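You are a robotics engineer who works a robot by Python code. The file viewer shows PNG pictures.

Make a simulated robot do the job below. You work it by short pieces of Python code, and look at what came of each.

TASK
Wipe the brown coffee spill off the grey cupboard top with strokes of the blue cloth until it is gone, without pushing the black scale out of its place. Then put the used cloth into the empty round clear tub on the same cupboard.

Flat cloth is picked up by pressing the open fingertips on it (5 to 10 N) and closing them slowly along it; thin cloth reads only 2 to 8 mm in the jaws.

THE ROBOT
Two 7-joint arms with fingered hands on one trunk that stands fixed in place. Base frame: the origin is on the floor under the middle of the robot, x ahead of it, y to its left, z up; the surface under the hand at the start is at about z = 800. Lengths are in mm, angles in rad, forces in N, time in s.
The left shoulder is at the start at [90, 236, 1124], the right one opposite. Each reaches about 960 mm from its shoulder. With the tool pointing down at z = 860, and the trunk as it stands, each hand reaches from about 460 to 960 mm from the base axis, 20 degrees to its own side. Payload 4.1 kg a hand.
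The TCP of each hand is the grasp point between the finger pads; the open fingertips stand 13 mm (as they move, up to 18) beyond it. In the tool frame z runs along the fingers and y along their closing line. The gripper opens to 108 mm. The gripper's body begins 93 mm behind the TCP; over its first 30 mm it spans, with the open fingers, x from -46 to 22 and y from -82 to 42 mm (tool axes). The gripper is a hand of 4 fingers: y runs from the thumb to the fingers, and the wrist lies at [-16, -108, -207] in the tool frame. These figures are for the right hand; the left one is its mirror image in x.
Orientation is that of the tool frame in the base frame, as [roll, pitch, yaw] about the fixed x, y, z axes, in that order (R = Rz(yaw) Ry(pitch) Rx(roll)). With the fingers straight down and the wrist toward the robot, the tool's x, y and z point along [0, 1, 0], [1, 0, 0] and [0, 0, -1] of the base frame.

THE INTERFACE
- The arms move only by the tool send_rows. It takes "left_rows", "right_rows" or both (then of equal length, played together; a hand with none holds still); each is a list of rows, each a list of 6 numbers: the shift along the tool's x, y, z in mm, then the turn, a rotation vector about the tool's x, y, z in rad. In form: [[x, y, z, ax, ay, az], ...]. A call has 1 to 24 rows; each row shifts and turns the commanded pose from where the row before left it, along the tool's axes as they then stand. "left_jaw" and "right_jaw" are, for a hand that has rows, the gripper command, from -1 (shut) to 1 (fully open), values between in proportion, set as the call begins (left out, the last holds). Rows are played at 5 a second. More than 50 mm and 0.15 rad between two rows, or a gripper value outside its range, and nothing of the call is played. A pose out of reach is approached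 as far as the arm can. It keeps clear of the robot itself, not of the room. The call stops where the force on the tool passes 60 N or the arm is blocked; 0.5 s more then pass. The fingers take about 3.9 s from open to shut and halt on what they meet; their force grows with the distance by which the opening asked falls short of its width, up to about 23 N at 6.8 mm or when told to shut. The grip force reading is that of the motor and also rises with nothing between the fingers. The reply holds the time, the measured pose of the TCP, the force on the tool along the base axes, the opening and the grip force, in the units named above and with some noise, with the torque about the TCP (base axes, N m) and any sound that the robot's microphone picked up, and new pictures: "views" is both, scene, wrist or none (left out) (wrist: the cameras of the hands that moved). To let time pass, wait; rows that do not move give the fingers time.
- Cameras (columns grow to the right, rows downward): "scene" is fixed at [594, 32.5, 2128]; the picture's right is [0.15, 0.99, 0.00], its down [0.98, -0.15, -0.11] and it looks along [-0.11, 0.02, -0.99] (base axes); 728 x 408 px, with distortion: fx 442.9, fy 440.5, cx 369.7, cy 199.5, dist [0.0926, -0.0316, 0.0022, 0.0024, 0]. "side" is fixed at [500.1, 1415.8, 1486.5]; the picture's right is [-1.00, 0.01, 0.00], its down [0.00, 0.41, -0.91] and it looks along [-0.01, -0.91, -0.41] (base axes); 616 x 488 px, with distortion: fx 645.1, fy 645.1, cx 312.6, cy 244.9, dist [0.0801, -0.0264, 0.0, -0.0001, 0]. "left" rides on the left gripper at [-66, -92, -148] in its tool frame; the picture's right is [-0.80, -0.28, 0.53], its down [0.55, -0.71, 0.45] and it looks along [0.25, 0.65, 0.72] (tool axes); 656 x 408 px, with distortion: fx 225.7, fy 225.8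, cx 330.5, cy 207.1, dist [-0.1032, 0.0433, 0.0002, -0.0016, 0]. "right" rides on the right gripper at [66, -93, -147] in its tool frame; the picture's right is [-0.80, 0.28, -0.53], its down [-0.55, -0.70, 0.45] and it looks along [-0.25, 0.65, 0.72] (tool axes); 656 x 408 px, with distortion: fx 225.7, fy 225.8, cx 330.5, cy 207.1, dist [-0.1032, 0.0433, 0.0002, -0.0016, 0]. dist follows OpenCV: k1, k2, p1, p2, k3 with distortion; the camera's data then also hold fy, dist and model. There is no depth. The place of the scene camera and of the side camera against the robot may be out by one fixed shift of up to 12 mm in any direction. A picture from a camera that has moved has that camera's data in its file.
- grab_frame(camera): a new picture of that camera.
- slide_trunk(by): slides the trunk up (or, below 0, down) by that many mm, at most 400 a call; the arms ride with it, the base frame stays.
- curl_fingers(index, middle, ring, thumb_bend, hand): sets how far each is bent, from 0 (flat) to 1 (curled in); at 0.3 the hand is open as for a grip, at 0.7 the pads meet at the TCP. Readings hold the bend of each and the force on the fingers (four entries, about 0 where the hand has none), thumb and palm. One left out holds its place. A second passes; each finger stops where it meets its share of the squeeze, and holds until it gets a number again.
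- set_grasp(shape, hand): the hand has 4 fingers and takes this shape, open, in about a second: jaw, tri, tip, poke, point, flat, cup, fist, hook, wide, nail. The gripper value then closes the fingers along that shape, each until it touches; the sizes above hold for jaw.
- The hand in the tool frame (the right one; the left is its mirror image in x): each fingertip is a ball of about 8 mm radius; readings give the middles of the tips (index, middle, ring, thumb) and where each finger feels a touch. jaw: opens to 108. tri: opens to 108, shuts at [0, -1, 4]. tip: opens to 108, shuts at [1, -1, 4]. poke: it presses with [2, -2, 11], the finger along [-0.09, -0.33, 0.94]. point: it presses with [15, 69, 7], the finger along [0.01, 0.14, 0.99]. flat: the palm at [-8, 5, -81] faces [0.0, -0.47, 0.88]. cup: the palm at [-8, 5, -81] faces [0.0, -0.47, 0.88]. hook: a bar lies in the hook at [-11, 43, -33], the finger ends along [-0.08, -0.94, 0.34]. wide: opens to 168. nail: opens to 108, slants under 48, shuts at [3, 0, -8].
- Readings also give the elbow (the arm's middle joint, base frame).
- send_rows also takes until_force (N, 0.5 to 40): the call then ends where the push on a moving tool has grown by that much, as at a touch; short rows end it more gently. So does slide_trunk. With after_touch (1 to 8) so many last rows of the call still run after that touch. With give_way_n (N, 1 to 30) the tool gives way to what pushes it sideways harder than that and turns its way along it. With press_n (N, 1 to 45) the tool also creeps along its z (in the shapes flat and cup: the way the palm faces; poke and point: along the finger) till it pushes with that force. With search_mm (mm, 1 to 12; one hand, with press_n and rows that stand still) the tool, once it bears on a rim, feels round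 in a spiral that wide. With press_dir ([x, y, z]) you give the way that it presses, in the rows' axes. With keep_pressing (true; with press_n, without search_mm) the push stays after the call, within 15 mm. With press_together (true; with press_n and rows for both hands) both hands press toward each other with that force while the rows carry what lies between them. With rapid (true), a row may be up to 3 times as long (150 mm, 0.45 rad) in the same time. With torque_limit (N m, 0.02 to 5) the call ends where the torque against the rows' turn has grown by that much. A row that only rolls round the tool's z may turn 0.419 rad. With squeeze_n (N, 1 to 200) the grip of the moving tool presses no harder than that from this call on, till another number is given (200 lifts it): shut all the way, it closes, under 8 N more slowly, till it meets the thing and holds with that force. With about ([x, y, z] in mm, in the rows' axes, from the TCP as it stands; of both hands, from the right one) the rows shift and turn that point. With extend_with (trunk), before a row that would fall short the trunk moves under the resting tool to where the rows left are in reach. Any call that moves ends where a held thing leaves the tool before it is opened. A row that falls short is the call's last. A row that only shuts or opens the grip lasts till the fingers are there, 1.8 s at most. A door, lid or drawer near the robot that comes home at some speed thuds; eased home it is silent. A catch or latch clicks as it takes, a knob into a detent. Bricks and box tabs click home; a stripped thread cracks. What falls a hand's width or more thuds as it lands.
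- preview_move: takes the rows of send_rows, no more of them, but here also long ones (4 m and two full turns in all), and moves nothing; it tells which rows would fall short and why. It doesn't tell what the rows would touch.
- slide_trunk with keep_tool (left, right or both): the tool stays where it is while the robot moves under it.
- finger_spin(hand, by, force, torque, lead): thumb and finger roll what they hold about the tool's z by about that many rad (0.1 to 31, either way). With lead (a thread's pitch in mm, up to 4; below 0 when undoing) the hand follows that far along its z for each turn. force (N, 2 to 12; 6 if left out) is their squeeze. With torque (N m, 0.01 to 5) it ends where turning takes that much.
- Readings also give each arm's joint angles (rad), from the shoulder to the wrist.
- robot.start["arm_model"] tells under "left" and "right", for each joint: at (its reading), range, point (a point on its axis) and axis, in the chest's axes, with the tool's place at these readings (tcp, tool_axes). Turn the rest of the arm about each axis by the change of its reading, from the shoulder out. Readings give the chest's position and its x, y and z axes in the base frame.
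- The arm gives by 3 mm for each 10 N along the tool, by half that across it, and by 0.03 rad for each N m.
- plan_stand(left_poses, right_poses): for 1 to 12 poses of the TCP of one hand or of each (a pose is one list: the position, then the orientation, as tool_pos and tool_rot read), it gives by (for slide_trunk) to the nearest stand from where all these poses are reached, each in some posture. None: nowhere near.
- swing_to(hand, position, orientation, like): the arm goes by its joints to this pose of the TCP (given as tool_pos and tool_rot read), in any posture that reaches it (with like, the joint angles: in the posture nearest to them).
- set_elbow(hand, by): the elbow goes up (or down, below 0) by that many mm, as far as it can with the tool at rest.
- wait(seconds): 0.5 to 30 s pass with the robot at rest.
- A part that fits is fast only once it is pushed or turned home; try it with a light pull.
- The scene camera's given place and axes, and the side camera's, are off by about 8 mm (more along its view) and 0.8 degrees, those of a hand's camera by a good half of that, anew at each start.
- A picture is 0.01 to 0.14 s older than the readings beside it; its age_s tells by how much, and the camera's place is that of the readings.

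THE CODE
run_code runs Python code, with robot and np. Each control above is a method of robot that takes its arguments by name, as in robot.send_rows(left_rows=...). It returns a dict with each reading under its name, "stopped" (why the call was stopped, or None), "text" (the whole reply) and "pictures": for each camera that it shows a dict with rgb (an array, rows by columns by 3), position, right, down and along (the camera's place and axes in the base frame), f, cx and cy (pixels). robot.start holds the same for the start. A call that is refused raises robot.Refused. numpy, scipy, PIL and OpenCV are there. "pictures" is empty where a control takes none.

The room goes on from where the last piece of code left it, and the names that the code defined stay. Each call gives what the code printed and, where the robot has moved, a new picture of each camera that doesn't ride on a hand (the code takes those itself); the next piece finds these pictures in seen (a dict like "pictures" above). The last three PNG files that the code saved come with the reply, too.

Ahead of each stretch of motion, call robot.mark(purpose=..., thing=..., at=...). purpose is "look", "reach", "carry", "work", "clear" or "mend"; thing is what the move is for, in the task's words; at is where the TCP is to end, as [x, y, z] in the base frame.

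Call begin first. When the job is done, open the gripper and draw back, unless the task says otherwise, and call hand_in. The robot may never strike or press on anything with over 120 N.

Request:
begin()

```text
The code runs in /workdir/runs/start0.
time_s: 0.0
left_tool_pos: [605.5, 284.7, 1135.0]
left_tool_rot: [-3.138, 0.0, 1.571]
left_ft_force: [-0.7, 0.4, -0.4]
left_wrist_torque: [-0.01, 0.04, -0.04]
left_finger_gap: 107.8
left_finger_force: 0.0
left_shape: jaw
left_bend: [0.3, 0.3, 0.3, 0.3]
left_finger forces: [0.0, 0.1, 0.0, 0.0, 0.1, 0.1]
left_fingertips: [[-9.0, 61.2, 4.4], [9.8, 61.8, 4.0], [27.3, 61.8, 0.4], [7.2, -61.0, 1.6]]
left_joint angles: [1.122, 1.079, -0.358, 2.126, 1.22, -1.925, 1.0]
left_elbow: [355.3, 512.8, 1109.6]
right_tool_pos: [645.3, -234.1, 1072.2]
right_tool_rot: [-3.139, -0.001, 1.57]
right_ft_force: [-0.2, -0.5, 0.3]
right_wrist_torque: [0.01, 0.0, 0.01]
right_finger_gap: 107.9
right_finger_force: 0.1
right_shape: jaw
right_bend: [0.3, 0.3, 0.3, 0.3]
right_finger forces: [0.1, 0.0, 0.1, 0.0, 0.0, 0.1]
right_fingertips: [[9.3, 61.2, 3.5], [-9.4, 61.6, 3.1], [-27.6, 61.8, -0.7], [-6.6, -60.7, 1.2]]
right_joint angles: [1.189, 1.082, -0.684, 2.094, 1.124, -1.695, 1.108]
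right_elbow: [365.9, -503.9, 1122.7]
trunk travel left (down, up): [-619.0, 321.0]
chest position: [5.3, -0.4, 1111.9]
chest axes: [[1.0, 0.0, -0.0042], [0.0, 1.0, -0.0001], [0.0042, 0.0001, 1.0]]
at 0 s; pictures: scene, side
```

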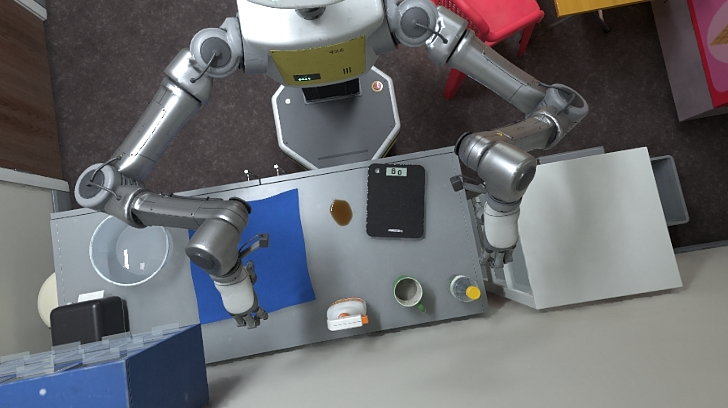

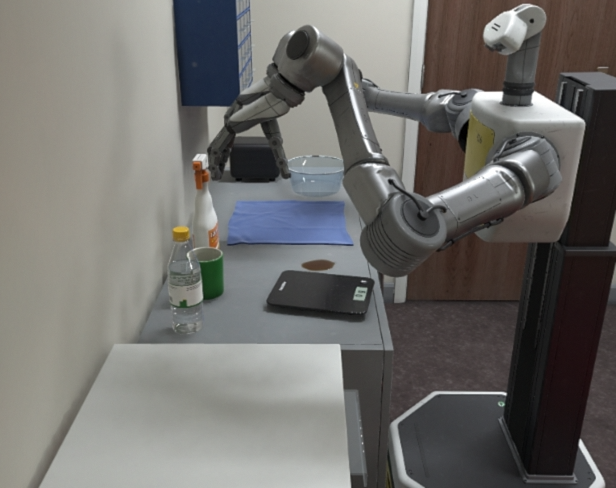

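```python
import cv2, json
from PIL import Image
print(robot.start.keys())
print(robot.start['text'])
print(robot.start['arm_model'])
P={}
for c in ['scene','side','left','right']:
    r=robot.grab_frame(camera=c)
    p=r['pictures'][c]
    P[c]=p
    print(c,{k:v for k,v in p.items() if k!='rgb'})
def save(name,img,box=None,s=2):
    if box: img=img[box[1]:box[3],box[0]:box[2]]
    Image.fromarray(cv2.resize(img,None,fx=s,fy=s,interpolation=cv2.INTER_CUBIC)).save(name)
save('a.png',P['scene']['rgb'],(40,130,520,380),3)
save('b.png',P['right']['rgb'],None,2)
save('c.png',P['left']['rgb'],None,2)
```

```text
dict_keys(['stopped', 'text', 'time_s', 'left_tool_pos', 'left_tool_rot', 'left_ft_force', 'left_wrist_torque', 'left_finger_gap', 'left_finger_force', 'left_shape', 'left_bend', 'left_finger forces', 'left_fingertips', 'left_joint angles', 'left_elbow', 'right_tool_pos', 'right_tool_rot', 'right_ft_force', 'right_wrist_torque', 'right_finger_gap', 'right_finger_force', 'right_shape', 'right_bend', 'right_finger forces', 'right_fingertips', 'right_joint angles', 'right_elbow', 'trunk travel left (down, up)', 'chest position', 'chest axes', 'pictures', 'arm_model'])
time_s: 0.0
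left_tool_pos: [605.5, 284.7, 1135.0]
left_tool_rot: [-3.138, 0.0, 1.571]
left_ft_force: [-0.7, 0.4, -0.4]
left_wrist_torque: [-0.01, 0.04, -0.04]
left_finger_gap: 107.8
left_finger_force: 0.0
left_shape: jaw
left_bend: [0.3, 0.3, 0.3, 0.3]
left_finger forces: [0.0, 0.1, 0.0, 0.0, 0.1, 0.1]
left_fingertips: [[-9.0, 61.2, 4.4], [9.8, 61.8, 4.0], [27.3, 61.8, 0.4], [7.2, -61.0, 1.6]]
left_joint angles: [1.122, 1.079, -0.358, 2.126, 1.22, -1.925, 1.0]
left_elbow: [355.3, 512.8, 1109.6]
right_tool_pos: [645.3, -234.1, 1072.2]
right_tool_rot: [-3.139, -0.001, 1.57]
right_ft_force: [-0.2, -0.5, 0.3]
right_wrist_torque: [0.01, 0.0, 0.01]
right_finger_gap: 107.9
right_finger_force: 0.1
right_shape: jaw
right_bend: [0.3, 0.3, 0.3, 0.3]
right_finger forces: [0.1, 0.0, 0.1, 0.0, 0.0, 0.1]
right_fingertips: [[9.3, 61.2, 3.5], [-9.4, 61.6, 3.1], [-27.6, 61.8, -0.7], [-6.6, -60.7, 1.2]]
right_joint angles: [1.189, 1.082, -0.684, 2.094, 1.124, -1.695, 1.108]
right_elbow: [365.9, -503.9, 1122.7]
trunk travel left (down, up): [-619.0, 321.0]
chest position: [5.3, -0.4, 1111.9]
chest axes: [[1.0, 0.0, -0.0042], [0.0, 1.0, -0.0001], [0.0042, 0.0001, 1.0]]
{'left': {'at': [1.12294, 1.07896, -0.35709, 2.12546, 1.21999, -1.9251, 0.99972], 'range': [[-1.15192, 2.96706], [-0.40143, 2.56563], [-2.56563, 2.56563], [0.03491, 2.51327], [-2.86234, 2.86234], [-2.00713, 2.00713], [-3.00197, 3.00197]], 'point': [[65.3, 165.5, 0.6], [84.9, 235.5, 12.5], [158.6, 323.0, 2.8], [350.3, 512.9, 0.3], [398.2, 442.5, 70.3], [485.1, 300.6, 234.5], [518.4, 300.6, 190.8]], 'axis': [[0.0012, -0.9553, -0.2956], [0.4294, -0.2665, 0.8629], [-0.6418, -0.7623, 0.084], [0.4452, -0.4595, -0.7685], [-0.1928, 0.7889, -0.5834], [-0.6681, -0.541, -0.5108], [-0.6071, -0.0004, 0.7946]], 'slides': [False, False, False, False, False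, False, False], 'tcp': [594.7, 284.5, 28.3], 'tool_axes': [[-0.0007, 1.0, 0.0], [1.0, 0.0007, 0.0067], [0.0067, 0.0, -1.0]]}, 'right': {'at': [1.18892, 1.08158, -0.68347, 2.09492, 1.12329, -1.69419, 1.10794], 'range': [[-1.15192, 2.96706], [-0.40143, 2.56563], [-2.56563, 2.56563], [0.03491, 2.51327], [-2.86234, 2.86234], [-2.00713, 2.00713], [-3.00197, 3.00197]], 'point': [[65.3, -165.8, 0.6], [85.4, -235.4, 13.7], [161.1, -321.6, 8.9], [359.8, -504.3, 10.2], [418.0, -421.6, 54.1], [526.4, -251.3, 171.9], [559.8, -251.3, 128.3]], 'axis': [[-0.0012, -0.9554, 0.2954], [-0.369, -0.2741, -0.8881], [0.6588, -0.7511, -0.0419], [-0.2753, -0.2925, 0.9158], [0.2765, 0.8883, 0.3668], [0.711, -0.4459, 0.5438], [0.6077, 0.0003, -0.7942]], 'slides': [False, False, False, False, False, False, False], 'tcp': [636.1, -235.0, -34.2], 'tool_axes': [[-0.0009, 1.0, -0.0002], [1.0, 0.0009, 0.0073], [0.0073, -0.0002, -1.0]]}}
scene {'position': array([ 594. ,   32.5, 2128. ]), 'right': array([0.1504, 0.9886, 0.    ]), 'down': array([ 0.9823, -0.1494, -0.1131]), 'along': array([-0.1118,  0.017 , -0.9936]), 'f': 442.9, 'cx': 369.7, 'cy': 199.5, 'fy': 440.5, 'dist': array([ 0.0926, -0.0316,  0.0022,  0.0024,  0.    ]), 'model': 'radial', 'age_s': 0.094}
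side {'position': array([ 500.1, 1415.8, 1486.5]), 'right': array([-1.    ,  0.0064,  0.    ]), 'down': array([ 0.0026,  0.4116, -0.9114]), 'along': array([-0.0058, -0.9114, -0.4116]), 'f': 645.1, 'cx': 312.6, 'cy': 244.9, 'fy': 645.1, 'dist': array([ 0.0801, -0.0264,  0.    , -0.0001,  0.    ]), 'model': 'radial', 'age_s': 0.105}
left {'position': array([ 512.4,  220.6, 1283.4]), 'right': array([-0.2832, -0.7986, -0.5309]), 'down': array([-0.7064,  0.5482, -0.4478]), 'along': array([ 0.6488,  0.2482, -0.7193]), 'f': 225.7, 'cx': 330.5, 'cy': 207.1, 'fy': 225.8, 'dist': array([-0.1032,  0.0433,  0.0002, -0.0016,  0.    ]), 'model': 'radial', 'age_s': 0.083}
right {'position': array([ 551.5, -169.5, 1220.6]), 'right': array([ 0.2841, -0.7973,  0.5325]), 'down': array([-0.7059, -0.5498, -0.4466]), 'along': array([ 0.6488, -0.249 , -0.719 ]), 'f': 225.7, 'cx': 330.5, 'cy': 207.1, 'fy': 225.8, 'dist': array([-0.1032,  0.0433,  0.0002, -0.0016,  0.    ]), 'model': 'radial', 'age_s': 0.095}
at 0 s; pictures: a.png, b.png, c.png
```

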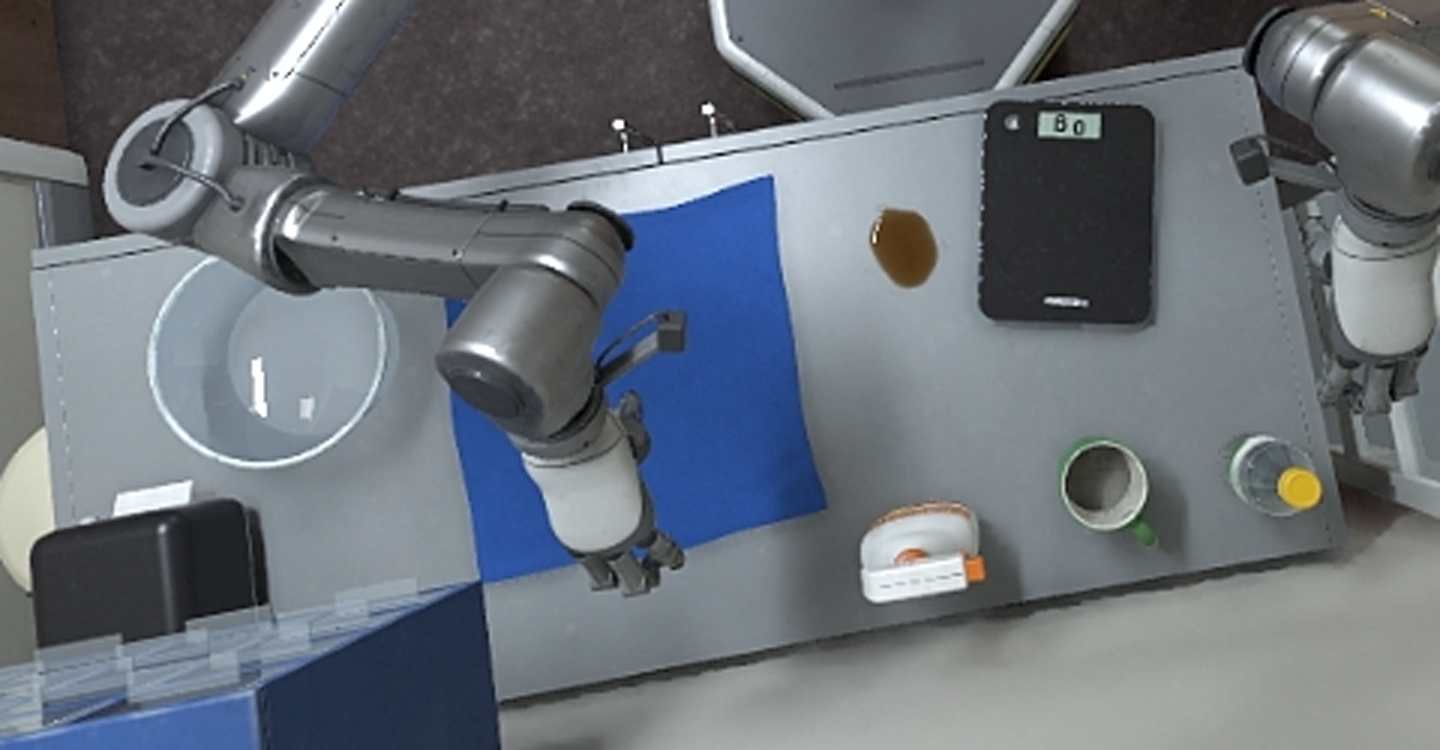

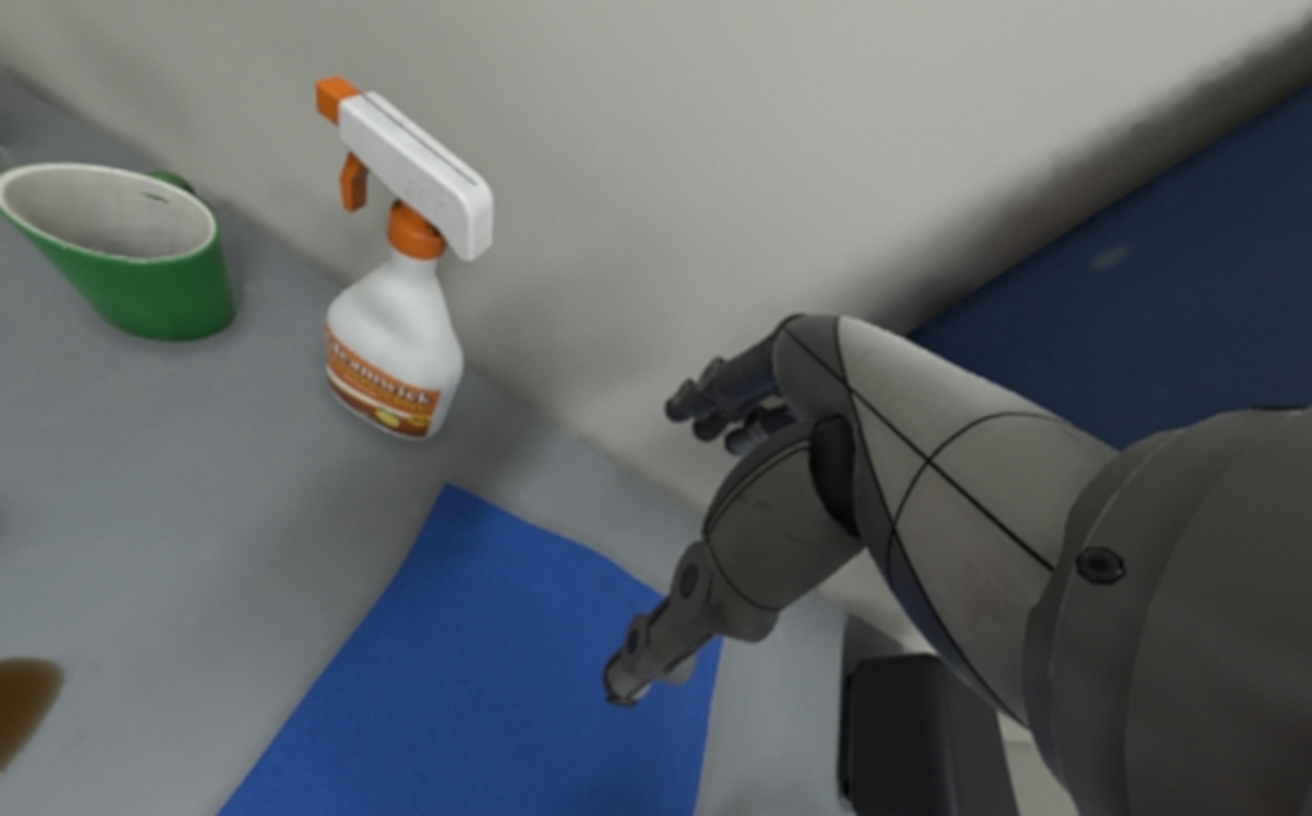

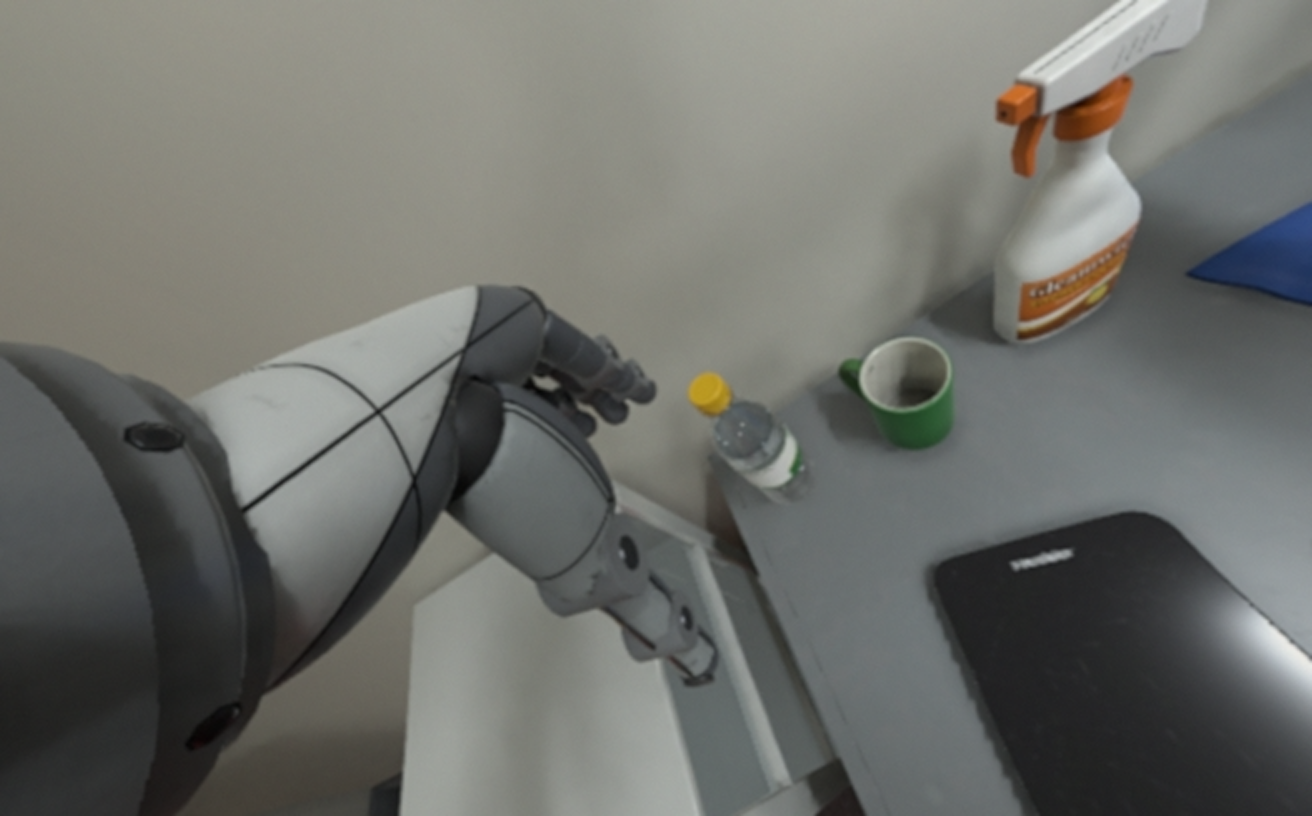

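```python
from scipy.spatial.transform import Rotation as Rot
def Kd(p): return np.array([[p['f'],0,p['cx']],[0,p.get('fy',p['f']),p['cy']],[0,0,1.]]), np.array(p['dist'],float)
def ray(p,u,v):
    K,d=Kd(p)
    n=cv2.undistortPointsIter(np.array([[[u,v]]],float),K,d,None,None,(3,100,1e-9))[0,0]
    r=n[0]*np.array(p['right'])+n[1]*np.array(p['down'])+np.array(p['along'])
    return np.array(p['position'],float), r/np.linalg.norm(r)
def onz(p,u,v,z=800):
    o,r=ray(p,u,v); return o+r*(z-o[2])/r[2]
def proj(p,X):
    K,d=Kd(p); X=np.atleast_2d(np.array(X,float))-p['position']
    C=X@np.array([p['right'],p['down'],p['along']]).T
    return cv2.projectPoints(C,np.zeros(3),np.zeros(3),K,d)[0][:,0]
def tri(*obs):
    A=np.zeros((3,3));b=np.zeros(3);L=[]
    for p,u,v in obs:
        o,r=ray(p,u,v);M=np.eye(3)-np.outer(r,r);A+=M;b+=M@o;L.append((o,M))
    X=np.linalg.solve(A,b); return X,[round(np.linalg.norm(M@(X-o)),1) for o,M in L]
np.set_printoptions(precision=1,suppress=True)
S=P['scene'];D=P['side']
def a(u,v): return (40+(u+.5)/3-.5,130+(v+.5)/3-.5)
for n,uv in dict(cl_nl=(772,177),cl_fl=(827,508),cl_fr=(482,581),cl_r=(446,305),sp_c=(903,247),sp_n=(895,208),sp_f=(912,288),sp_l=(938,250),sp_r=(869,238),sc_nr=(985,103),sc_fr=(979,318),sc_fl=(1152,325),sc_nl=(1155,105),edge1=(660,145),edge2=(1240,50),back1=(500,700),back2=(1335,548),spray=(915,520),mug=(1104,484)).items():
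    print(n,onz(S,*a(*uv)))
for n,uv in dict(cl_nl=(353,245),cl_fl=(227,244),cl_fr=(237,201),cl_nr=(344,202),sp=(318,265)).items():
    print('side',n,onz(D,*uv))
print(tri((S,*a(772,177)),(D,353,245)))
print(tri((S,*a(827,508)),(D,227,244),(P['right'],447/2,485/2),(P['left'],1188/2,273/2)))
print(tri((S,*a(903,247)),(D,318,265)))
save('a.png',D['rgb'],(150,120,420,350),5)
save('b.png',D['rgb'],None,2)
```

```text
cl_nl [ 378.7 -157.   800. ]
cl_fl [ 711.5 -146.4  800. ]
cl_fr [ 726.7 -480.7  800. ]
cl_r [ 457.5 -489.3  800. ]
sp_c [469.  -36.8 800. ]
sp_n [428.7 -39.1 800. ]
sp_f [511.2 -33.8 800. ]
sp_l [477.3  -2.6 800. ]
sp_r [454.9 -69.2 800. ]
sc_nr [335.6  66.5 800. ]
sc_fr [551.   27.8 800. ]
sc_fl [583.4 196.6 800. ]
sc_nl [363.7 236.4 800. ]
edge1 [ 329.4 -263.7  800. ]
edge2 [320.6 330.5 800. ]
back1 [ 837.9 -474.   800. ]
back2 [820.8 334.1 800. ]
spray [736.  -63.3 800. ]
mug [729.5 124.3 800. ]
side cl_nl [ 386. -103.  800.]
side cl_fl [ 712.1 -111.4  800. ]
side cl_fr [ 718.1 -429.9  800. ]
side cl_nr [ 393.3 -419.5  800. ]
side sp [478.1  13.9 800. ]
(array([ 378.2, -160.6,  774.5]), [np.float64(3.6), np.float64(3.6)])
(array([ 717.9, -148.6,  786.8]), [np.float64(5.2), np.float64(3.3), np.float64(1.7), np.float64(8.7)])
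(array([472. , -37.9, 775.2]), [np.float64(5.3), np.float64(5.3)])
at 0 s; pictures: a.png, b.png
```

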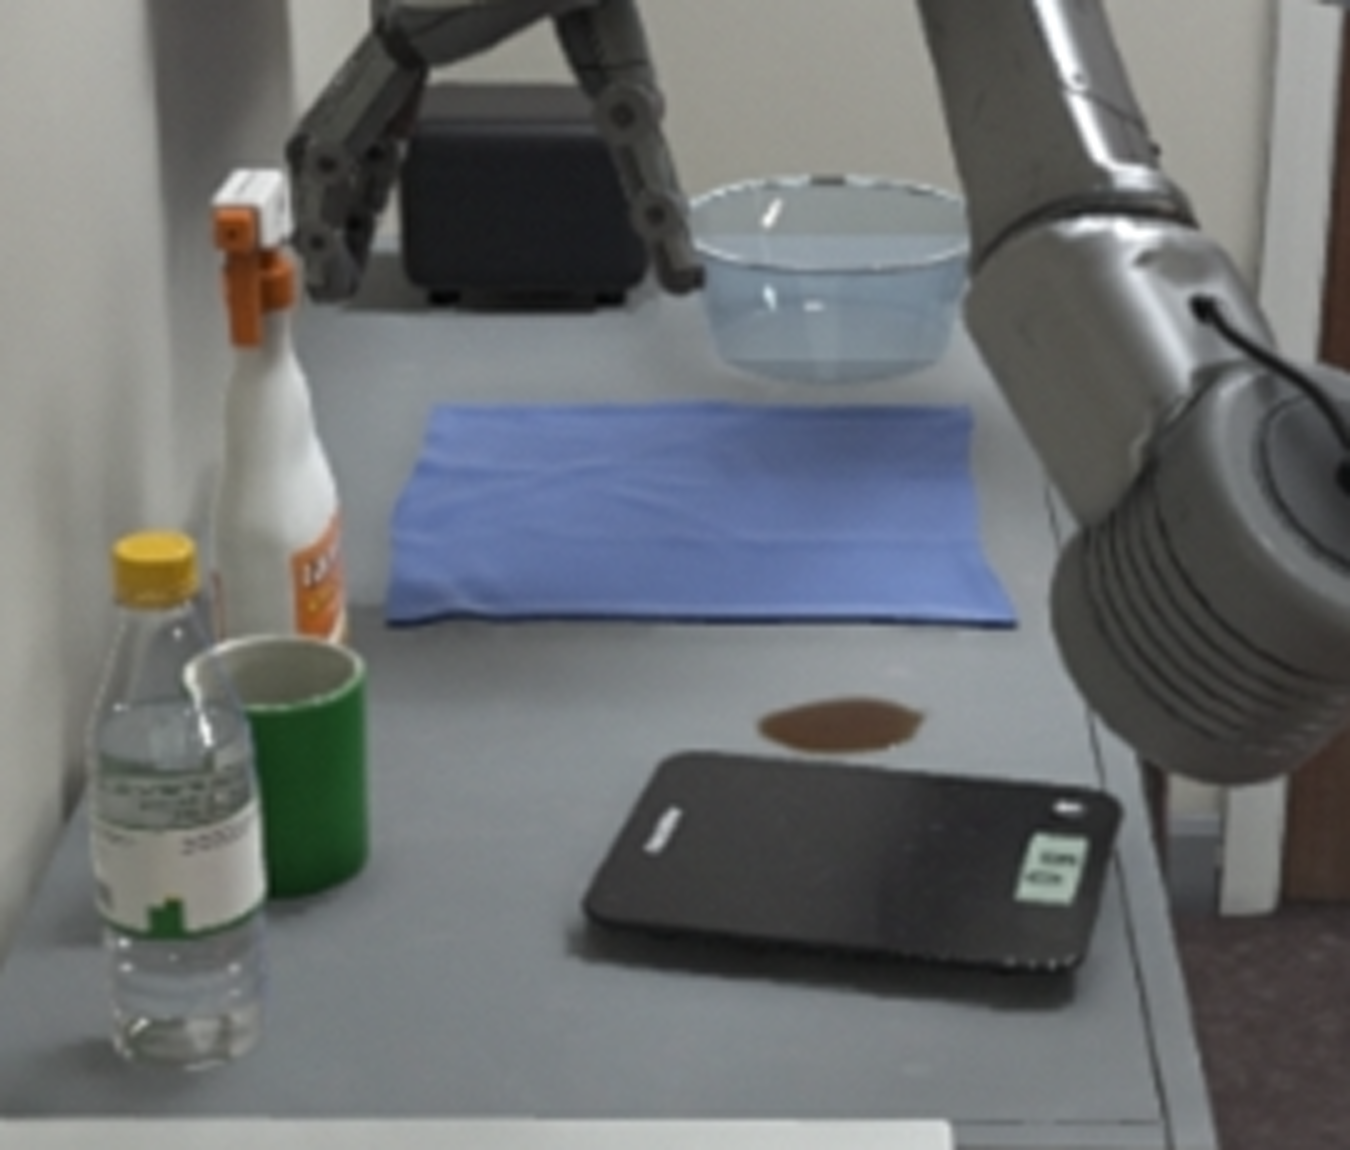

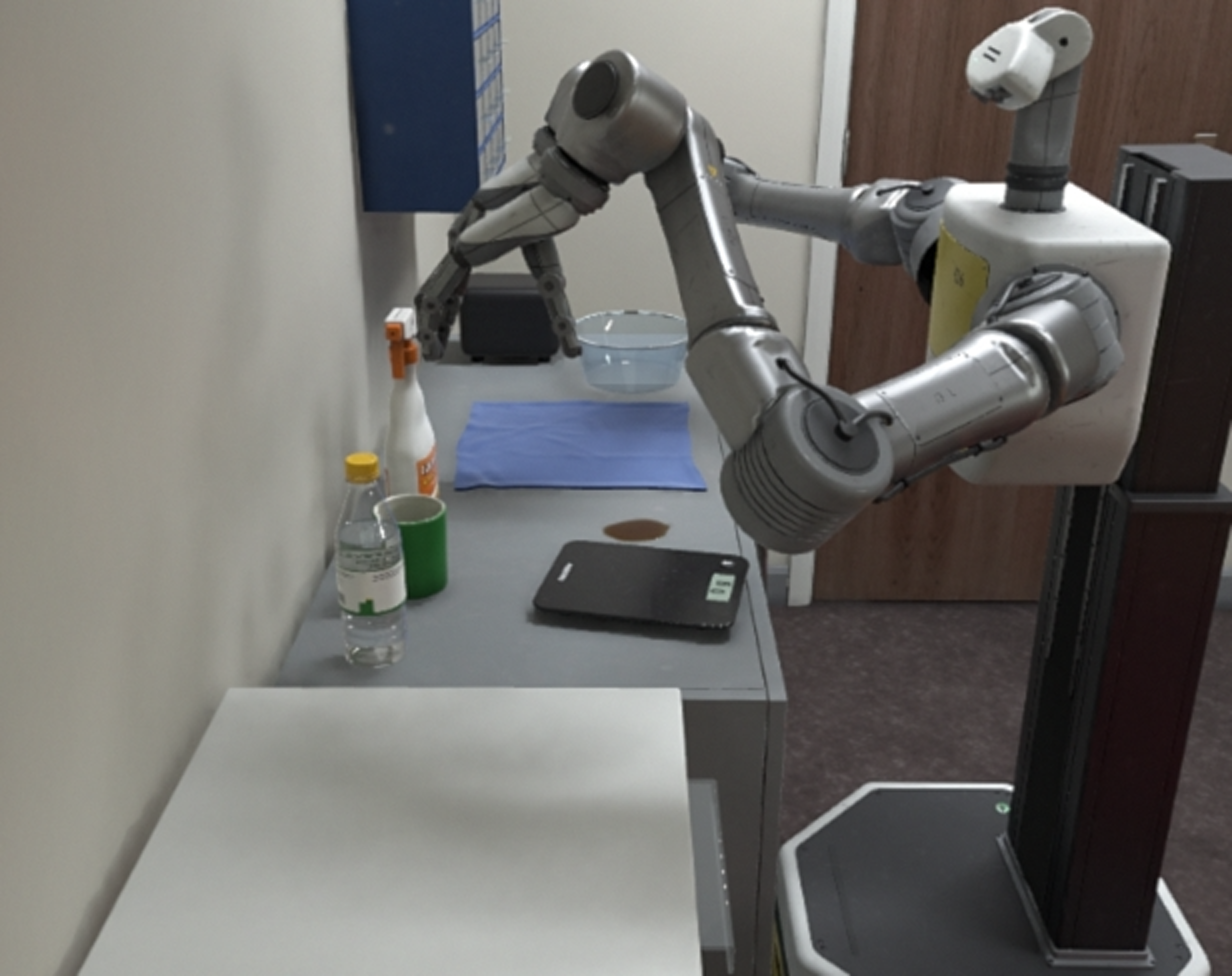

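```python
def d5(u,v): return (150+(u+.5)/5-.5,120+(v+.5)/5-.5)
# tub rim
rim=[a(150,370),a(165,320),a(205,262),a(385,350),a(370,300),a(350,430),a(265,466),a(190,440)]
for z in (860,880,900):
    Q=np.array([onz(S,*uv,z) for uv in rim])
    A=np.c_[2*Q[:,:2],np.ones(len(Q))];s=np.linalg.lstsq(A,(Q[:,:2]**2).sum(1),rcond=None)[0]
    r=np.sqrt(s[2]+s[0]**2+s[1]**2);print(z,s[:2],r,proj(D,[[s[0],s[1]+r,z],[s[0],s[1]-r,z]]))
print(d5(830,270),d5(830,178))
print('cab corner',tri((S,*a(480,582)),(D,478/2,211/2)))
print('scale',tri((S,*a(983,316)),(D,*d5(668,754))),tri((S,*a(990,105)),(D,*d5(1118,790))),tri((S,*a(1148,320)),(D,*d5(586,912))))
print('spray top',tri((S,*a(975,568)),(D,*d5(232,215))))
def pose(r,h='right'): return np.array(r[h+'_tool_pos'],float),Rot.from_euler('xyz',r[h+'_tool_rot'])
def Rdown(yawdeg=0): return Rot.from_euler('xyz',[np.pi,0,np.pi/2+np.radians(yawdeg)])
def rows_between(p0,R0,pts):
    rows=[];p,R=np.array(p0,float),R0
    for q,Q in pts:
        rows.append([float(x) for x in np.r_[R.inv().apply(np.array(q,float)-p),(R.inv()*Q).as_rotvec()]]);p,R=np.array(q,float),Q
    return rows
p0,R0=pose(robot.start)
for yaw in (0,30,60,80):
    Q=Rdown(yaw)
    pts=[([550,-320,800],Q),([550,-320,1050],Q),([470,-37,800],Q),([400,-10,800],Q),([400,-70,800],Q),([550,-37,800],Q),([480,-200,1130],Q),([490,-640,1130],Rdown(-20)),([490,-640,880],Rdown(-20))]
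    print(yaw,robot.preview_move(right_rows=rows_between(p0,R0,pts))['text'])
```

```text
860 [ 483.1 -628.5] 103.53866625094032 [[314.1 172.3]
 [313.6 153.6]]
880 [ 484.8 -618. ] 101.90556425959817 [[313.5 167. ]
 [313.1 148.9]]
900 [ 486.6 -607.6] 100.2724622682563 [[313.  161.6]
 [312.6 144.1]]
(315.6, 173.6) (315.6, 155.2)
cab corner (array([ 693.9, -365.4, 1102.9]), [np.float64(3.0), np.float64(3.0)])
scale (array([555.6,  32.4, 795.4]), [np.float64(6.1), np.float64(6.1)]) (array([343.8,  71.2, 796. ]), [np.float64(6.0), np.float64(6.0)]) (array([584.6, 194.1, 799.9]), [np.float64(6.7), np.float64(6.7)])
spray top (array([ 754.2,   -3.6, 1051.2]), [np.float64(1.7), np.float64(1.7)])
0 right hand would fall short: row 3, 4, 5, 7, 8 (row 3: joint 4, 6 at its end (1 is at the shoulder); short by 254.0 mm and 0.0 rad; another posture of the arm reaches the last pose; with extend_with the robot looks for a place from which the rows are in reach)
right fingertips at the last pose, as now bent (base frame): [[550.0, -654.0, 877.0], [545.0, -672.0, 877.0], [539.0, -689.0, 881.0], [430.0, -627.0, 879.0]]
30 right hand would fall short: row 5 (row 5: the arm would meet the robot's body; short by 7.0 mm and 0.0 rad; another posture of the arm reaches the last pose; with extend_with the robot looks for a place from which the rows are in reach)
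right fingertips at the last pose, as now bent (base frame): [[550.0, -654.0, 877.0], [545.0, -672.0, 877.0], [539.0, -689.0, 881.0], [430.0, -627.0, 879.0]]
60 every row is in reach
right fingertips at the last pose, as now bent (base frame): [[550.0, -654.0, 877.0], [545.0, -672.0, 877.0], [539.0, -689.0, 881.0], [430.0, -627.0, 879.0]]
80 every row is in reach
right fingertips at the last pose, as now bent (base frame): [[550.0, -654.0, 877.0], [545.0, -672.0, 877.0], [539.0, -689.0, 881.0], [430.0, -627.0, 879.0]]
at 0 s; pictures: scene, side
```

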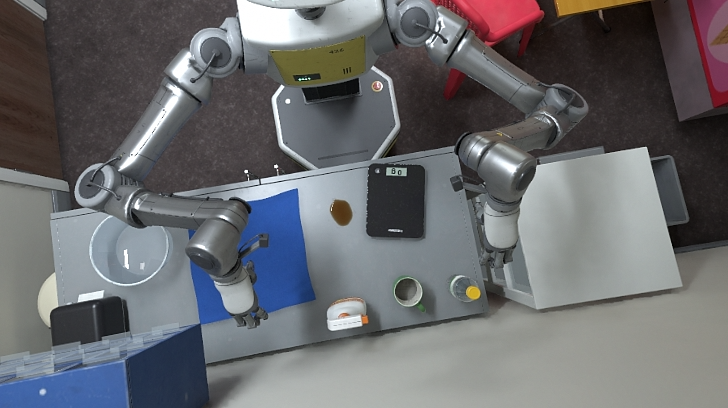

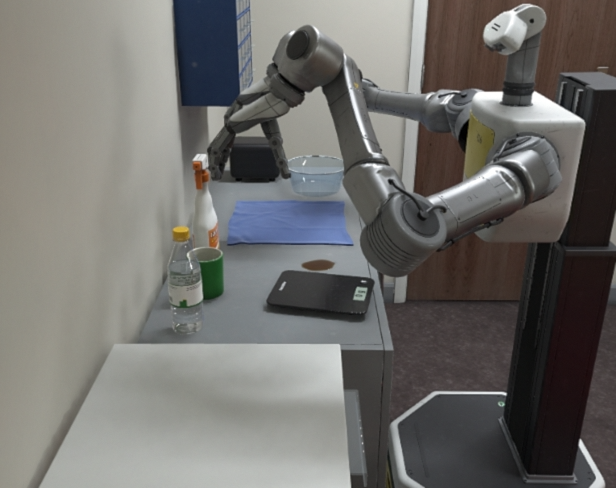

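```python
state={}
state['p'],state['R']=pose(robot.start)
def brief(r):
    print('t',r['time_s'],'stop',r['stopped'],'pos',r['right_tool_pos'],'rot',r['right_tool_rot'],'F',r['right_ft_force'],'gap',r['right_finger_gap'],'gf',r['right_finger_force'],'ff',r['right_finger forces'])
def smooth(way,Rend=None,step=40,n=None):
    # Bezier from the current commanded pose via control points, eased
    C=np.array([state['p']]+[np.array(w,float) for w in way]);R0=state['R'];Rend=R0 if Rend is None else Rend
    from math import comb
    t=np.linspace(0,1,400);k=len(C)-1
    B=sum(comb(k,i)*(t**i*(1-t)**(k-i))[:,None]*C[i] for i in range(k+1))
    s=np.r_[0,np.cumsum(np.linalg.norm(np.diff(B,axis=0),axis=1))]
    rv=(R0.inv()*Rend).as_rotvec()
    if n is None: n=int(np.ceil(1.5*max(s[-1]/step,np.linalg.norm(rv)/0.14)))
    out=[]
    for i in range(1,n+1):
        u=i/n;e=3*u*u-2*u**3
        out.append((np.array([np.interp(e*s[-1],s,B[:,j]) for j in range(3)]),R0*Rot.from_rotvec(rv*e)))
    return out
def play(pts,sync=False,**kw):
    rows=rows_between(state['p'],state['R'],pts)
    r=robot.send_rows(right_rows=rows,**kw)
    state['p'],state['R']=np.array(pts[-1][0],float),pts[-1][1]
    if sync or r['stopped']: state['p']=pose(r)[0]
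    state['r']=r;brief(r);return r
Q=Rdown(55)
pts=smooth([[560,-305,1000],[548,-312,845]],Q)
print(len(pts),robot.preview_move(right_rows=rows_between(state['p'],state['R'],pts))['text'])
robot.mark(purpose='reach',thing='blue cloth',at=[548,-312,812])
r=play(pts,views='wrist')
W=r['pictures']['right'];save('a.png',W['rgb'])
print(r['text'])
```

```text
11 every row is in reach
right fingertips at the last pose, as now bent (base frame): [[575.0, -258.0, 842.0], [591.0, -268.0, 842.0], [606.0, -279.0, 846.0], [518.0, -368.0, 844.0]]
t 3.4 stop None pos [546.6, -313.5, 845.2] rot [3.14, 0.003, 2.533] F [-0.2, 0.5, 0.3] gap 107.9 gf 0.0 ff [0.1, 0.0, 0.0, 0.0, 0.1, 0.0]
time_s: 3.4
left_tool_pos: [603.6, 284.3, 1135.7]
left_tool_rot: [-3.137, 0.0, 1.571]
left_ft_force: [0.5, 0.1, 0.3]
left_wrist_torque: [0.01, -0.02, 0.04]
left_finger_gap: 107.8
left_finger_force: 0.2
left_shape: jaw
left_bend: [0.3, 0.3, 0.3, 0.3]
left_finger forces: [0.0, 0.0, 0.0, 0.0, 0.0, 0.1]
left_fingertips: [[-9.0, 61.2, 4.4], [9.8, 61.8, 4.0], [27.3, 61.8, 0.4], [7.2, -61.0, 1.6]]
left_joint angles: [1.124, 1.079, -0.358, 2.122, 1.22, -1.925, 0.998]
left_elbow: [355.3, 512.8, 1109.6]
right_tool_pos: [546.6, -313.5, 845.2]
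right_tool_rot: [3.14, 0.003, 2.533]
right_ft_force: [-0.2, 0.5, 0.3]
right_wrist_torque: [0.03, 0.0, -0.02]
right_finger_gap: 107.9
right_finger_force: 0.0
right_shape: jaw
right_bend: [0.3, 0.3, 0.3, 0.3]
right_finger forces: [0.1, 0.0, 0.0, 0.0, 0.1, 0.0]
right_fingertips: [[9.3, 61.2, 3.5], [-9.4, 61.6, 3.1], [-27.6, 61.8, -0.7], [-6.6, -60.7, 1.2]]
right_joint angles: [0.49, 1.332, -0.525, 2.171, 1.471, -0.988, -0.136]
right_elbow: [200.1, -597.5, 1045.2]
right joints allow a turn about the tool's z of: [2.618, -3.316]
trunk travel left (down, up): [-619.0, 321.0]
chest position: [4.9, -0.9, 1113.4]
chest axes: [[1.0, 0.0, -0.0036], [0.0, 1.0, 0.0004], [0.0036, -0.0004, 1.0]]
at 3 s; pictures: scene, side, a.png
```

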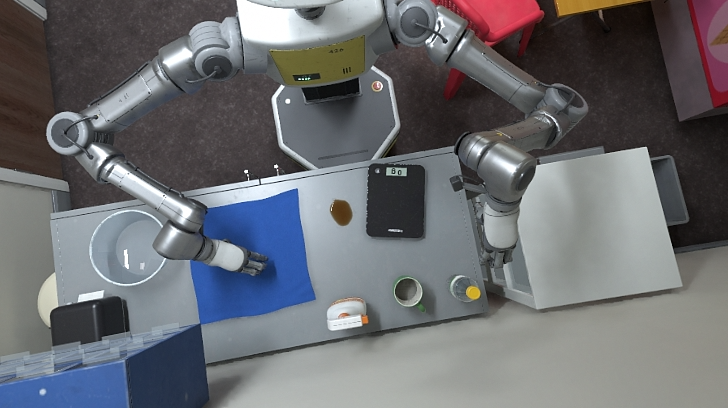

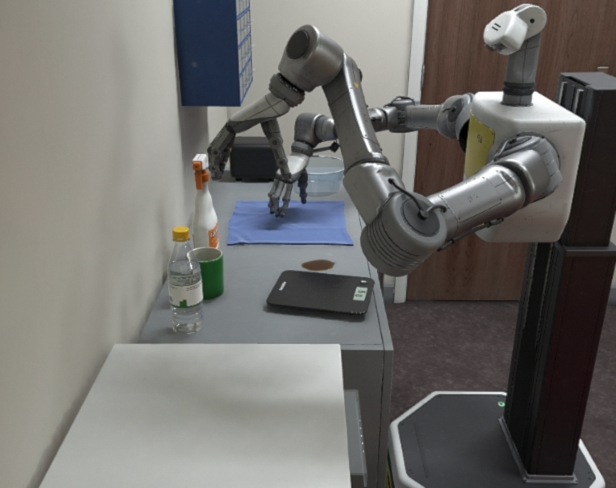

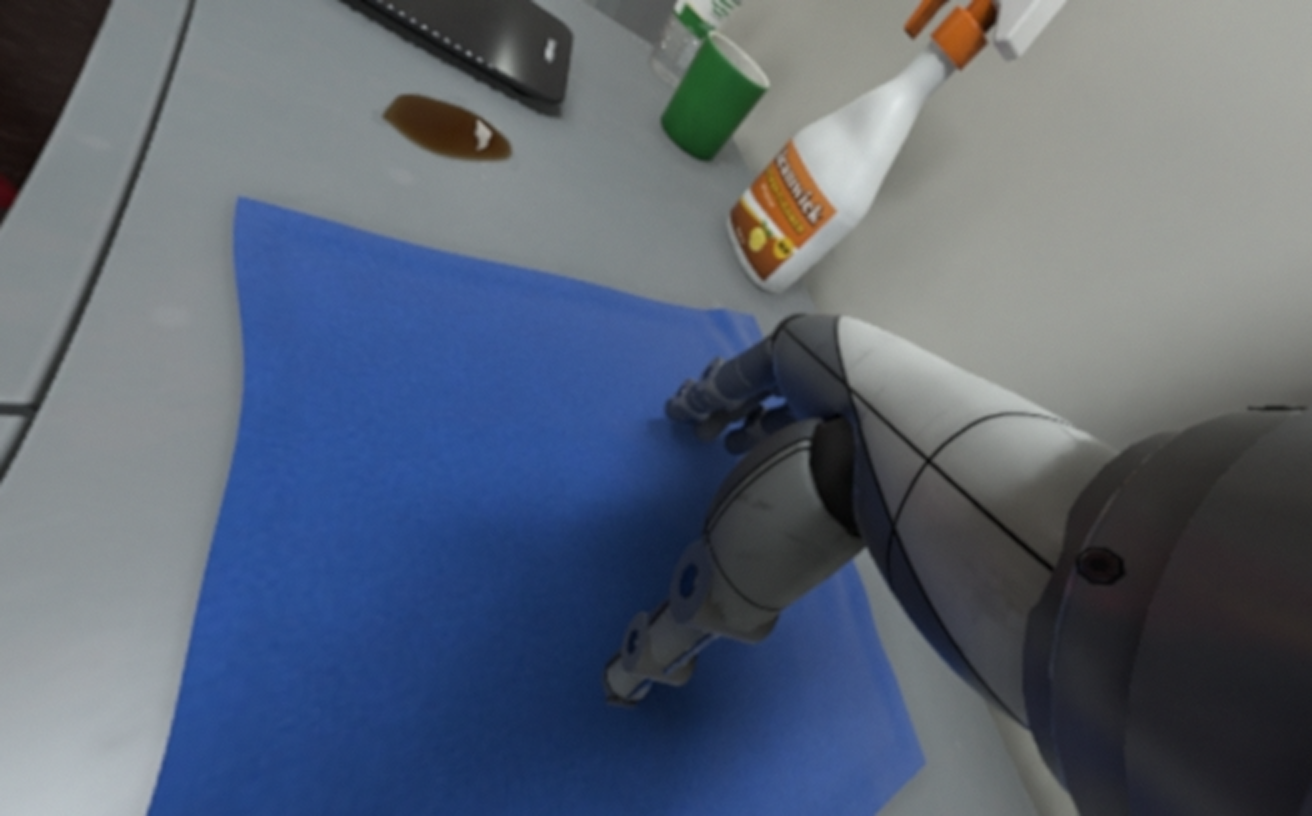

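```python
W1=W
print(tri((S,*a(772,177)),(W,239/2,197/2)), tri((S,*a(903,247)),(W,450/2,127/2)))
p=state['p']
r=play([(p+[0,0,-5*i],Q) for i in range(1,13)],until_force=4,views='wrist',sync=True)
print(r['text'])
save('a.png',r['pictures']['right']['rgb'])
```

```text
(array([ 385.6, -155.6,  806.1]), [np.float64(5.9), np.float64(5.9)]) (array([474.6, -37.9, 799.2]), [np.float64(5.7), np.float64(5.7)])
t 5.6 stop stopped in row 9 (right hand): the force on the tool changed by as much as was asked; the commanded pose now lies on the row's line, as far along as the tool got pos [547.2, -313.5, 815.0] rot [3.137, 0.001, 2.533] F [-0.5, -0.3, 2.1] gap 107.8 gf 0.1 ff [0.1, 0.0, 0.0, 0.1, 0.0, 0.0]
time_s: 5.6
left_tool_pos: [603.7, 284.3, 1135.4]
left_tool_rot: [-3.137, 0.0, 1.571]
left_ft_force: [-0.3, 0.9, -0.1]
left_wrist_torque: [-0.04, 0.02, 0.01]
left_finger_gap: 107.8
left_finger_force: 0.0
left_shape: jaw
left_bend: [0.3, 0.3, 0.3, 0.3]
left_finger forces: [0.1, 0.1, 0.0, 0.0, 0.0, 0.1]
left_fingertips: [[-9.0, 61.2, 4.4], [9.8, 61.8, 4.0], [27.3, 61.8, 0.4], [7.2, -61.0, 1.6]]
left_joint angles: [1.124, 1.079, -0.358, 2.122, 1.22, -1.925, 0.998]
left_elbow: [355.3, 512.8, 1109.6]
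right_tool_pos: [547.2, -313.5, 815.0]
right_tool_rot: [3.137, 0.001, 2.533]
right_ft_force: [-0.5, -0.3, 2.1]
right_wrist_torque: [0.07, -0.06, -0.03]
right_finger_gap: 107.8
right_finger_force: 0.1
right_shape: jaw
right_bend: [0.3, 0.3, 0.3, 0.3]
right_finger forces: [0.1, 0.0, 0.0, 0.1, 0.0, 0.0]
right_fingertips: [[9.3, 61.2, 3.5], [-9.4, 61.6, 3.1], [-27.6, 61.8, -0.7], [-7.8, -61.8, 1.6]]
right_joint angles: [0.456, 1.293, -0.557, 2.149, 1.414, -0.955, -0.155]
right_elbow: [202.5, -591.8, 1023.5]
right joints allow a turn about the tool's z of: [2.618, -3.316]
trunk travel left (down, up): [-619.0, 321.0]
chest position: [4.9, -0.9, 1113.3]
chest axes: [[1.0, 0.0, -0.0035], [0.0, 1.0, 0.0004], [0.0035, -0.0004, 1.0]]
stopped in row 9 (right hand): the force on the tool changed by as much as was asked; the commanded pose now lies on the row's line, as far along as the tool got
at 6 s; pictures: scene, side, a.png
```

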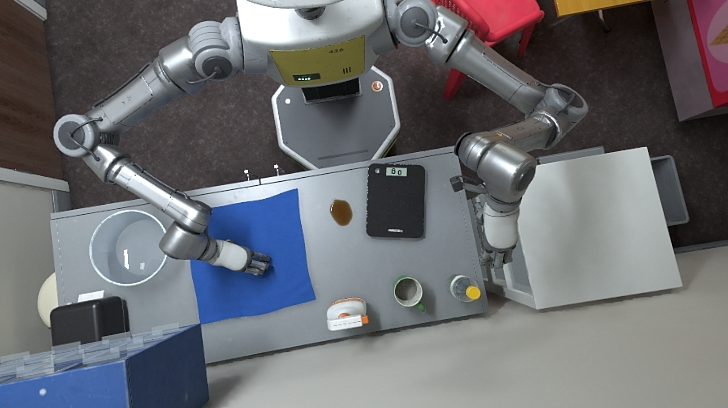

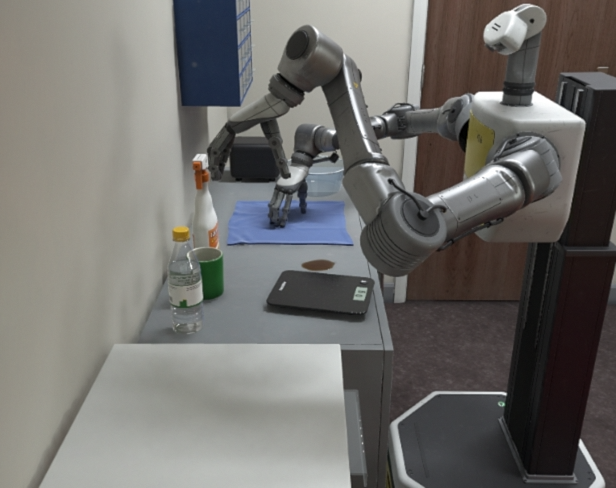

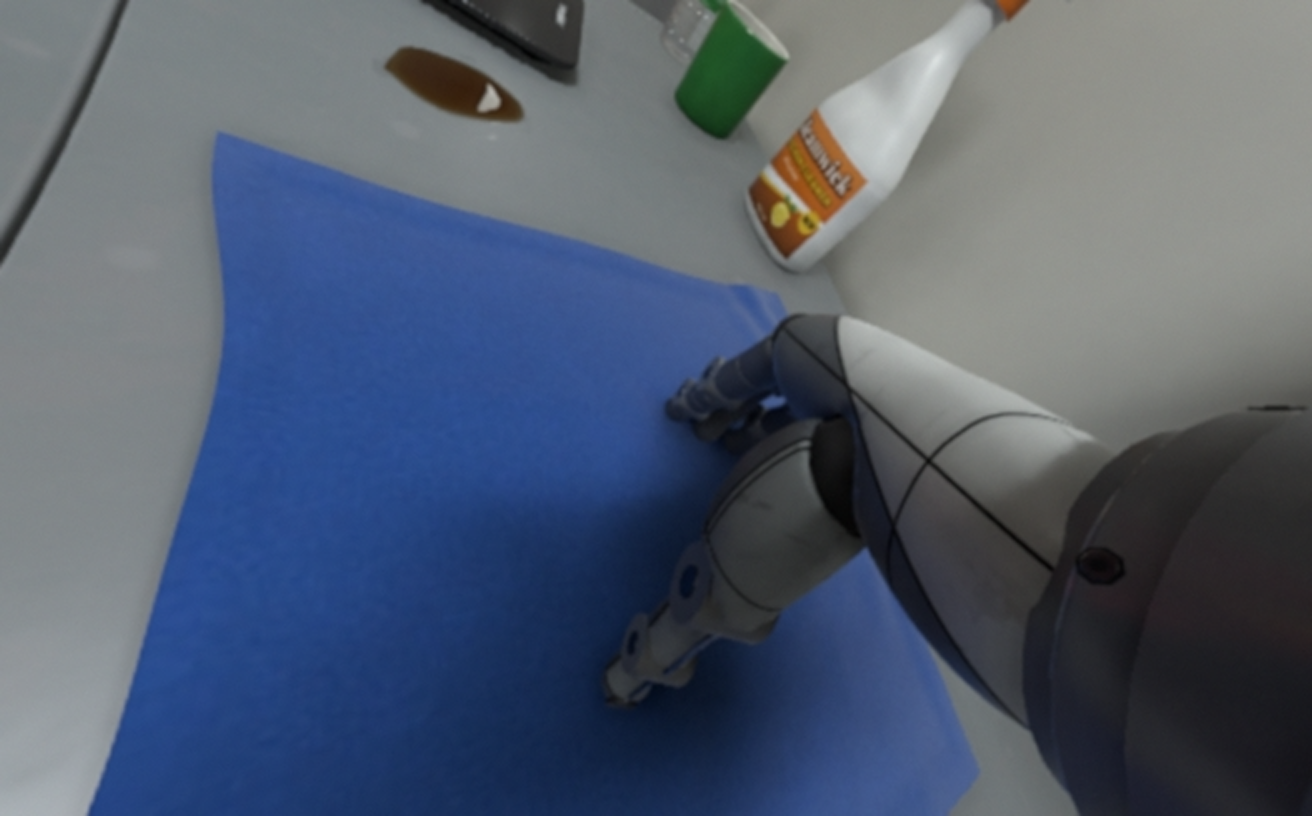

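```python
robot.mark(purpose='reach',thing='blue cloth',at=[547,-313,813])
def hold(n): return [(state['p'],state['R'])]*n
r=play(hold(3),press_n=8,sync=True)
r=play(hold(22),press_n=8,right_jaw=-1,views='wrist',sync=True)
print('\n'.join(l for l in r['text'].split('\n') if not l.startswith('left')))
save('a.png',r['pictures']['right']['rgb'])
```

```text
t 6.6 stop None pos [547.5, -313.0, 813.6] rot [3.133, 0.002, 2.532] F [-0.5, -0.9, 6.1] gap 108.2 gf 0.1 ff [0.0, 0.0, 0.0, 0.0, 0.1, 0.1]
t 16.1 stop None pos [548.2, -313.4, 815.8] rot [3.14, 0.003, 2.532] F [1.6, 0.7, 6.8] gap 0.0 gf 23.1 ff [0.1, 0.1, 0.0, 0.1, 0.1, 0.0]
time_s: 16.1
right_tool_pos: [548.2, -313.4, 815.8]
right_tool_rot: [3.14, 0.003, 2.532]
right_ft_force: [1.6, 0.7, 6.8]
right_mean force: [-0.29, -0.54, 7.87]
right_wrist_torque: [-0.04, -0.06, -0.04]
right_finger_gap: 0.0
right_finger_force: 23.1
right_shape: jaw
right_bend: [0.7, 0.7, 0.71, 0.67]
right_finger forces: [0.1, 0.1, 0.0, 0.1, 0.1, 0.0]
right_fingertips: [[8.8, 3.4, 4.5], [-7.3, 4.4, 6.1], [-26.9, 1.2, 0.2], [0.1, -17.3, 4.6]]
right_joint angles: [0.459, 1.293, -0.557, 2.149, 1.412, -0.958, -0.152]
right_elbow: [200.9, -590.6, 1026.4]
right joints allow a turn about the tool's z of: [2.618, -3.316]
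trunk travel left (down, up): [-619.0, 321.0]
chest position: [3.0, 0.2, 1111.4]
chest axes: [[1.0, 0.0001, -0.0032], [-0.0001, 1.0, 0.0], [0.0032, 0.0, 1.0]]
at 16 s; pictures: scene, side, a.png
```

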